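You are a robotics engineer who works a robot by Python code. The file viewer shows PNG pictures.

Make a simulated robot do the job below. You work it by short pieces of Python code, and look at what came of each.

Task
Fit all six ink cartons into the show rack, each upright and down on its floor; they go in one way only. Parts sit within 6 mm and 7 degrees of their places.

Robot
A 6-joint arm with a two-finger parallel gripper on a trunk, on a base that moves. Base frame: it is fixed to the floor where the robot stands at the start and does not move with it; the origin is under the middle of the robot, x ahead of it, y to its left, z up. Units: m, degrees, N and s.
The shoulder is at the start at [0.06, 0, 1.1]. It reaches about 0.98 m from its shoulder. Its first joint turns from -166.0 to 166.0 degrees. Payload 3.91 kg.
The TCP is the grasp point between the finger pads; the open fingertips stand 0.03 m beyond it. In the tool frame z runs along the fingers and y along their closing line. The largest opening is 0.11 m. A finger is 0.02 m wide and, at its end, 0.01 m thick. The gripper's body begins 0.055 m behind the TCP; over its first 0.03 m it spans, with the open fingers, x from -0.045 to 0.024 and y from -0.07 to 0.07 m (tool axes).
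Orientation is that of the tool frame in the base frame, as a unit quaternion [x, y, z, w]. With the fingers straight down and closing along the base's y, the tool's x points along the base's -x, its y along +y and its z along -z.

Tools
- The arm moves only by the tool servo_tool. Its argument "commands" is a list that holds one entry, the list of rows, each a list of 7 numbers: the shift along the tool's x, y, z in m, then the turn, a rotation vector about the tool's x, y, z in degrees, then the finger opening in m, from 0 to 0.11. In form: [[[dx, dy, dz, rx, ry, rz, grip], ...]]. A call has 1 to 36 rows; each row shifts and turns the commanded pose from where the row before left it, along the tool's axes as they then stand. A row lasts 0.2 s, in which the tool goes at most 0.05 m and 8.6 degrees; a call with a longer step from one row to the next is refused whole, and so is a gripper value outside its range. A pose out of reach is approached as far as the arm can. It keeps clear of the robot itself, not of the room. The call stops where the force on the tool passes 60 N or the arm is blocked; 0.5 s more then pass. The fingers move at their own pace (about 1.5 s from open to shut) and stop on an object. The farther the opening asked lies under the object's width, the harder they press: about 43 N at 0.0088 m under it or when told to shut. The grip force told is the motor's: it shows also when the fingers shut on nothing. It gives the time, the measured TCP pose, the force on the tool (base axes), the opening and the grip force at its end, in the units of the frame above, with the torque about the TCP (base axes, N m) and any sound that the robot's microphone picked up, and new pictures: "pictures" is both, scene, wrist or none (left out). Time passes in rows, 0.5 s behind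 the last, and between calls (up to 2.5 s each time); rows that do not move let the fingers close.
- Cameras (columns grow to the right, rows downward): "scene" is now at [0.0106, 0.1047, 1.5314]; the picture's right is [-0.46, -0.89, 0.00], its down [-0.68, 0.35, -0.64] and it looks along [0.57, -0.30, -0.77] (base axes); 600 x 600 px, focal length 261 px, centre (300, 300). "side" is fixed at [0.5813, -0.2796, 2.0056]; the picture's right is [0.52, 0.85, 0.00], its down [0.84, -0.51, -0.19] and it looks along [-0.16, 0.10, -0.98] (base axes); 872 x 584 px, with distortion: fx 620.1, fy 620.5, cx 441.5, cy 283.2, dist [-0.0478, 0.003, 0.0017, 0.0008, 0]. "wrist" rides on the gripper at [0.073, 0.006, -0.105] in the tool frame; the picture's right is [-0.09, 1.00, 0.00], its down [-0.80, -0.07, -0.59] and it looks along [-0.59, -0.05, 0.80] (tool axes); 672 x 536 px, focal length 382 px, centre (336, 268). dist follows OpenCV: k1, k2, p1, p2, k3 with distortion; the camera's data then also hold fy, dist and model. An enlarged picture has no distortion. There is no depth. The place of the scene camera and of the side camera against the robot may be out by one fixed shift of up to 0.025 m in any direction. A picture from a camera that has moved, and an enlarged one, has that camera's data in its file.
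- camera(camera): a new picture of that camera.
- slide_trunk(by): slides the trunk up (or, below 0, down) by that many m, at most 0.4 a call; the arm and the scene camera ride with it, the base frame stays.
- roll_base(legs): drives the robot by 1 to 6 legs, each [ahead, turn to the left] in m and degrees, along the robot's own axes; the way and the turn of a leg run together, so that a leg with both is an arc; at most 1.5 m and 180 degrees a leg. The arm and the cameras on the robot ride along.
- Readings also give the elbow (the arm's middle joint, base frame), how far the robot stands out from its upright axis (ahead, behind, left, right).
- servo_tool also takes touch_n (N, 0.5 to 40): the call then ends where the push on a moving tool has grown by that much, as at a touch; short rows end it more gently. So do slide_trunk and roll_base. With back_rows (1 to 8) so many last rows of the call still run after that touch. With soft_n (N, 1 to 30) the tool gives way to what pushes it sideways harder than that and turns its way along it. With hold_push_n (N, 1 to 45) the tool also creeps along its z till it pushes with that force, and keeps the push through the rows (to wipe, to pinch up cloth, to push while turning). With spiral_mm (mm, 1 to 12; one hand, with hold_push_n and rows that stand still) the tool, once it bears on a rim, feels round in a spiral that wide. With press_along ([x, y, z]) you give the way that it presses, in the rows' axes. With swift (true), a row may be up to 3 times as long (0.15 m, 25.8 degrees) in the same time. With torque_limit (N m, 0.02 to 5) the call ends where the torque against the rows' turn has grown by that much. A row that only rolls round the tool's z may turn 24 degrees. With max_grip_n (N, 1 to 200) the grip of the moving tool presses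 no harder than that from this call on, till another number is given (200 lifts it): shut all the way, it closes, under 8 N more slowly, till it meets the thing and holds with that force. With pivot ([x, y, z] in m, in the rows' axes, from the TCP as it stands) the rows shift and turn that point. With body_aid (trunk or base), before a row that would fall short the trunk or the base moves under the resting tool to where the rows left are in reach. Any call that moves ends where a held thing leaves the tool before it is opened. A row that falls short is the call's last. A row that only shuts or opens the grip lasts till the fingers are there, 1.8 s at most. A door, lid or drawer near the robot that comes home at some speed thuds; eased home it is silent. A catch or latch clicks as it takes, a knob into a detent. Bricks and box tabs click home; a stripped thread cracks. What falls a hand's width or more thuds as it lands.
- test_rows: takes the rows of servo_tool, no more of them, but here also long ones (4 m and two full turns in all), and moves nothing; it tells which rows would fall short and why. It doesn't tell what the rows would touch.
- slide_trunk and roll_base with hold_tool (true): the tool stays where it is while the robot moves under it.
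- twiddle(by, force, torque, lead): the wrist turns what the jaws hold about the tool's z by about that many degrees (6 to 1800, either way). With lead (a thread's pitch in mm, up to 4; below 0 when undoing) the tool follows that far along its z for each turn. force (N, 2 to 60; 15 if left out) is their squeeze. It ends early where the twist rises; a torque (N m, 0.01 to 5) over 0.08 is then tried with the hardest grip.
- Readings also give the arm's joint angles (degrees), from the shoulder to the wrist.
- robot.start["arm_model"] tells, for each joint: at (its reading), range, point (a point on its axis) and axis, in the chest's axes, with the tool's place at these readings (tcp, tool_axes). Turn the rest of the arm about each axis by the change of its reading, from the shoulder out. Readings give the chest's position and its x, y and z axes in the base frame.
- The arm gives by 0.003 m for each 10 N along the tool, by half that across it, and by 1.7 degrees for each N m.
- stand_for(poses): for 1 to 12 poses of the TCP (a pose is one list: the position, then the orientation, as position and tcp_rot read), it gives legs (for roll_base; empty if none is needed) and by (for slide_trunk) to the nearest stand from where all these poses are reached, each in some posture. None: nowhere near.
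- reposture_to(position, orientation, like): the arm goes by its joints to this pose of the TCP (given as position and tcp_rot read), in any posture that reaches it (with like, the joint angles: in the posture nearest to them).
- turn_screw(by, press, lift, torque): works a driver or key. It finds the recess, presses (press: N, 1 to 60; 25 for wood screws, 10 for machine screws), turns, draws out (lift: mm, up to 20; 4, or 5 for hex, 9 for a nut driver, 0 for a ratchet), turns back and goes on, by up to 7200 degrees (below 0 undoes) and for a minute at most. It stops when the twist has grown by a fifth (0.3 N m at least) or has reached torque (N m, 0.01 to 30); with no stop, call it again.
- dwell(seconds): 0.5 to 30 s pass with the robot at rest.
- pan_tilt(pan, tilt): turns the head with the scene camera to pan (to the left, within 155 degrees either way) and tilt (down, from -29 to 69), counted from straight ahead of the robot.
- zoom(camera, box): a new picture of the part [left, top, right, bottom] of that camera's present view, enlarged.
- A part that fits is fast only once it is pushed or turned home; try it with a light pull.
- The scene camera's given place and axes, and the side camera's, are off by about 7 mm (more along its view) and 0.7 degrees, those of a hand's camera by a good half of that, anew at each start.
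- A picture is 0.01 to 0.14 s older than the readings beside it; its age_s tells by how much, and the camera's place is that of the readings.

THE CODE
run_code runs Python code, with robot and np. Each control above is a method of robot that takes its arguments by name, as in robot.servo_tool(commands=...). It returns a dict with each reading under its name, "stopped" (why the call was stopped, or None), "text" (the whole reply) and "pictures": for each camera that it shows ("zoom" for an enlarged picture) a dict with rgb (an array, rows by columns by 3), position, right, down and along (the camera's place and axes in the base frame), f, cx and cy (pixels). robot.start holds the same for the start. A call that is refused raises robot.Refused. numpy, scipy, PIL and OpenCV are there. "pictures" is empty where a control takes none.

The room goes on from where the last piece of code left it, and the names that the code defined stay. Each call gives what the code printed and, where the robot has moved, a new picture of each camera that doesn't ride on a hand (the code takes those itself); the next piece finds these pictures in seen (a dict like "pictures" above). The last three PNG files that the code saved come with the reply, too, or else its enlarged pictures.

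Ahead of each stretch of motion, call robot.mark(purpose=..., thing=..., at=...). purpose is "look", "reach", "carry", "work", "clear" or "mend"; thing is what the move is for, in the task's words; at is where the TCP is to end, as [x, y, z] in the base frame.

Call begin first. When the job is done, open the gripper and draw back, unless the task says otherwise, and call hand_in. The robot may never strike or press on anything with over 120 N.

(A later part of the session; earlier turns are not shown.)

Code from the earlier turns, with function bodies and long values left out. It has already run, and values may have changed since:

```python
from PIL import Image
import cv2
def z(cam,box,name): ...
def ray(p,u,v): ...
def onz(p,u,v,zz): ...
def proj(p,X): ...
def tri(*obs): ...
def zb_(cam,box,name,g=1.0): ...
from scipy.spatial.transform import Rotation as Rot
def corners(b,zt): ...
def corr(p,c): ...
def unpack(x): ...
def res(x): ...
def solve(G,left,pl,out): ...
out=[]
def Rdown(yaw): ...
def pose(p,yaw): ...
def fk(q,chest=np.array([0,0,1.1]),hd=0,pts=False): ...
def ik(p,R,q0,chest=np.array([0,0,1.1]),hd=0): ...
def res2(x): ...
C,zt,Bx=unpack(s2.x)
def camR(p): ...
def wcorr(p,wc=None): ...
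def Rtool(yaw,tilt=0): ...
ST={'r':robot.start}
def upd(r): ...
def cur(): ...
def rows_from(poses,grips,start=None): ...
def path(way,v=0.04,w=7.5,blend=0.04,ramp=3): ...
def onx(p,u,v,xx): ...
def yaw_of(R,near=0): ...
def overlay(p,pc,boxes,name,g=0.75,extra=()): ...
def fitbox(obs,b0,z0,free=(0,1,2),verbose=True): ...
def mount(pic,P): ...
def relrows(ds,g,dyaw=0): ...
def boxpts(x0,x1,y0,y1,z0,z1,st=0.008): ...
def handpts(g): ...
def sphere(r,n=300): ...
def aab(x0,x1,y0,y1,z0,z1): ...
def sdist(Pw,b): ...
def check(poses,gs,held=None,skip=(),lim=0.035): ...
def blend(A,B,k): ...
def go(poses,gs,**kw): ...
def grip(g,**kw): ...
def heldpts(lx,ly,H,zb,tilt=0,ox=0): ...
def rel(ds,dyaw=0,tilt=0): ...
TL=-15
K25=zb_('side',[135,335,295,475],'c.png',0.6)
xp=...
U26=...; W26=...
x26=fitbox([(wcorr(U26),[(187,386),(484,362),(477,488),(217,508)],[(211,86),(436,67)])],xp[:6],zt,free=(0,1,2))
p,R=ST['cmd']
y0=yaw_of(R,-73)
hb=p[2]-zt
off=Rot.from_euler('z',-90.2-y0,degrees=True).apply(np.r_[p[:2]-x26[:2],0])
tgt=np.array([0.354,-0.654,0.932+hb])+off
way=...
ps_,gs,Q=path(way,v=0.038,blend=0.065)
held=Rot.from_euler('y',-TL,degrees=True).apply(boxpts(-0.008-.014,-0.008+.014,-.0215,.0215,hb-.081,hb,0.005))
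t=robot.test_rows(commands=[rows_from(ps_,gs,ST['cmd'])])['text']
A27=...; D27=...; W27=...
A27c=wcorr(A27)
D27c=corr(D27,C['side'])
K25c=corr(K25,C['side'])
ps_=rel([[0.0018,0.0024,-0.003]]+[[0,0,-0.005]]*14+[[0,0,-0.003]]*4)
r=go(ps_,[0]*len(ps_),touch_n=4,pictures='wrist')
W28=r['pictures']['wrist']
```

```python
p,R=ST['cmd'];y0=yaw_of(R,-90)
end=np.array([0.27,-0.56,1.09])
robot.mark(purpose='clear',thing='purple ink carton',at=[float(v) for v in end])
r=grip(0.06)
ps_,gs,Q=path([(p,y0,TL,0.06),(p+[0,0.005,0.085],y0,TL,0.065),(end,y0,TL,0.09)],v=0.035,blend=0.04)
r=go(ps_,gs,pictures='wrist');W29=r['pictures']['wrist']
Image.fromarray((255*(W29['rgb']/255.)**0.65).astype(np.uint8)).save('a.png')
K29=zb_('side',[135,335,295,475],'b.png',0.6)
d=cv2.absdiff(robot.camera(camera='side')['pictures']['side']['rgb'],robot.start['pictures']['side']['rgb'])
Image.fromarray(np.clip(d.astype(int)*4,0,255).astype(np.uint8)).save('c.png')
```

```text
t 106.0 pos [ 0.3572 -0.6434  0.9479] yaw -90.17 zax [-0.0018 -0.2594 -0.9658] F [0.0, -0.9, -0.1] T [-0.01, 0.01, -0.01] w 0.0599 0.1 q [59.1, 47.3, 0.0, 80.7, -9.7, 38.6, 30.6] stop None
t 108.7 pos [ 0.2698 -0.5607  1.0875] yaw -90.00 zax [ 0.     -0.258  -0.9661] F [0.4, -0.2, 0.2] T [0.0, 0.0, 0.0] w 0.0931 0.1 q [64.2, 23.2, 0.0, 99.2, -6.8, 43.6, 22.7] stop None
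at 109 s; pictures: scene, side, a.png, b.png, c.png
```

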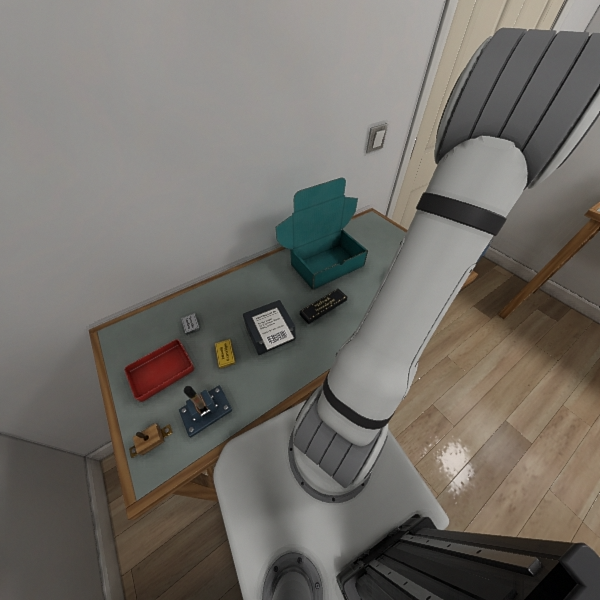

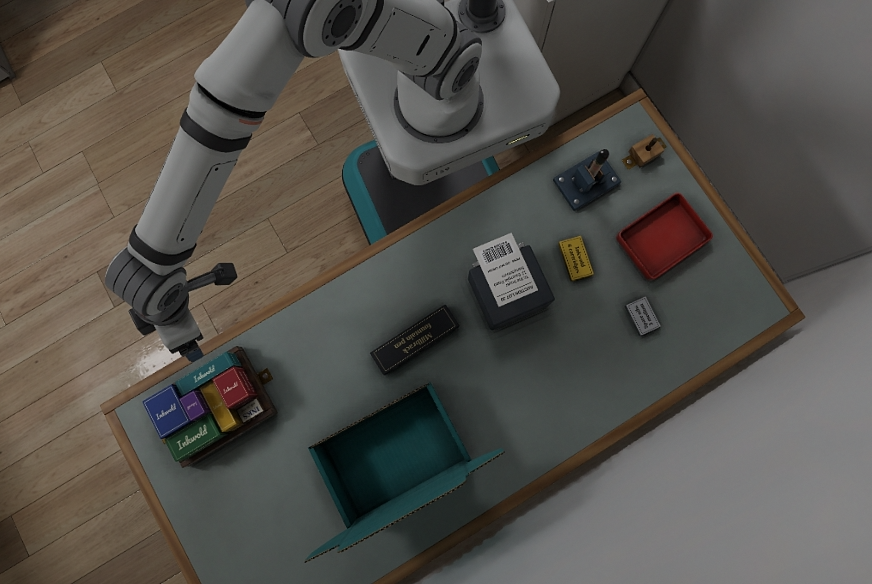

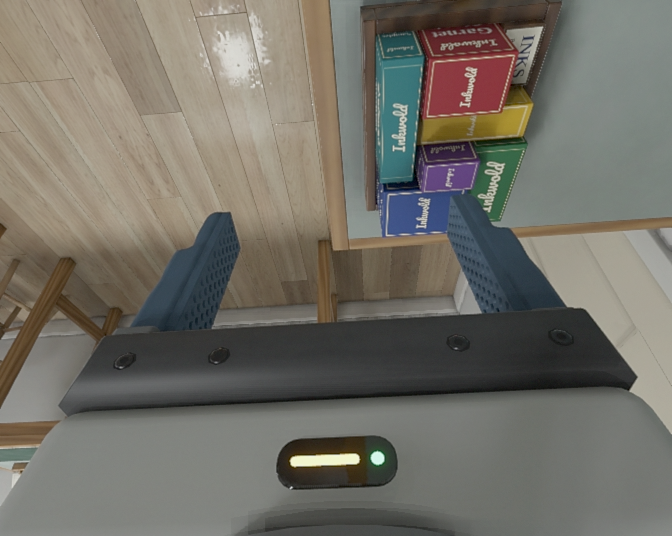

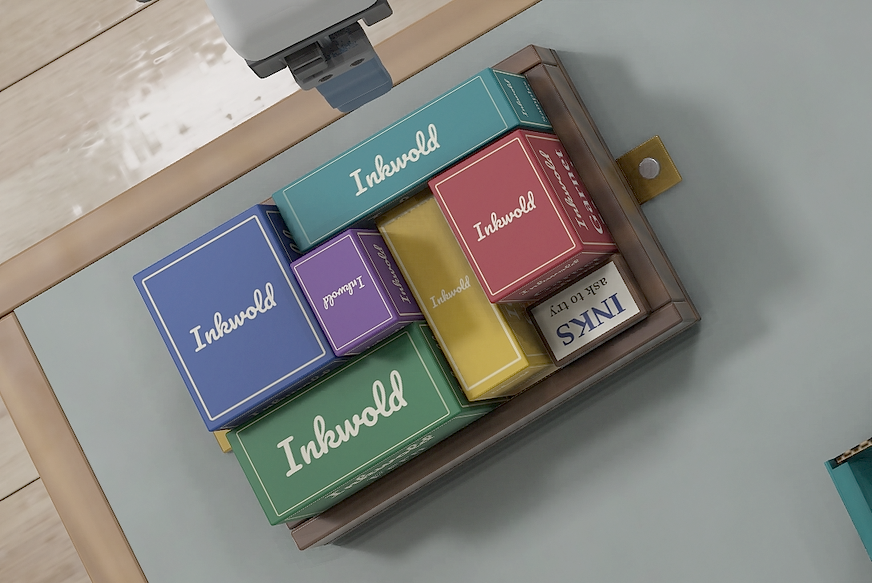

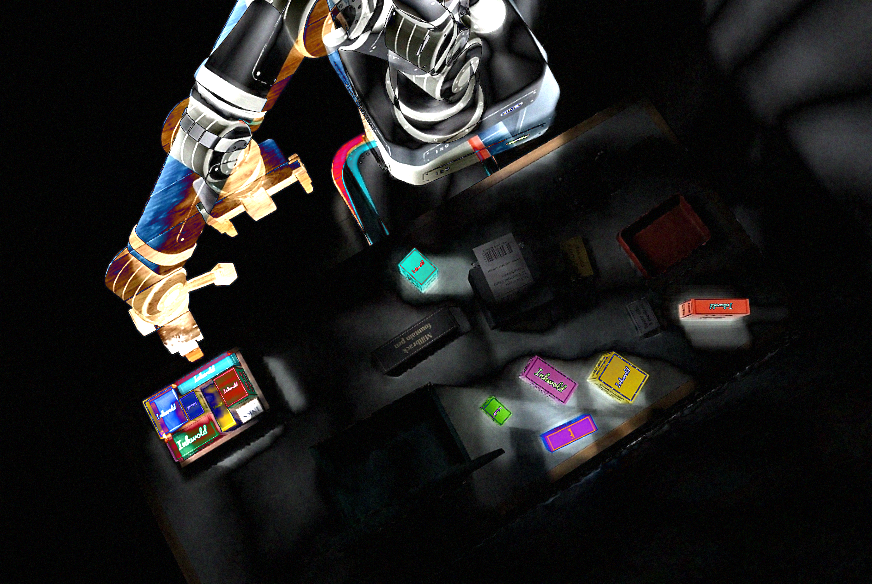

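```python
K29c=corr(K29,C['side'])
tops={'teal':[(272,193),(489,68),(520,123),(302,252)],'red':[(428,181),(520,128),(584,252),(490,303)],'blue':[(133,277),(258,204),(335,356),(212,432)],
      'green':[(226,432),(414,322),(461,407),(273,525)],'purple':[(289,264),(351,228),(398,320),(336,357)],'yellow':[(374,219),(530,366),(469,402)]}
rc=Bx['rack'][:2];ra=Bx['rack'][2]-np.pi/2;Rr=np.array([[np.cos(ra),-np.sin(ra)],[np.sin(ra),np.cos(ra)]])
for n,(i,j,a,b) in out[0].items():
    want=rc+Rr@(np.array([i+a/2-4,j+b/2-5.5])*0.015);yw=ra+(0 if a>b else np.pi/2)
    x=fitbox([(K29c,tops[n],[])],np.r_[want,yw,Bx[n][3:]],0.8493,verbose=False)
    print(n,'off mm',np.round((x[:2]-want)*1000,1),'deg %.1f'%np.degrees(x[2]-yw))
```

```text
blue off mm [ 1.3 -0.2] deg 0.1
teal off mm [-1.2  1. ] deg -0.2
purple off mm [2.2 0.3] deg -0.4
yellow off mm [-2. -0.] deg -0.1
red off mm [-0.6  0.4] deg -1.2
green off mm [0.2 0.2] deg 0.4
at 109 s; pictures: none, as the robot has not moved
```

Request:
hand_in()

```text
Handed in.
```

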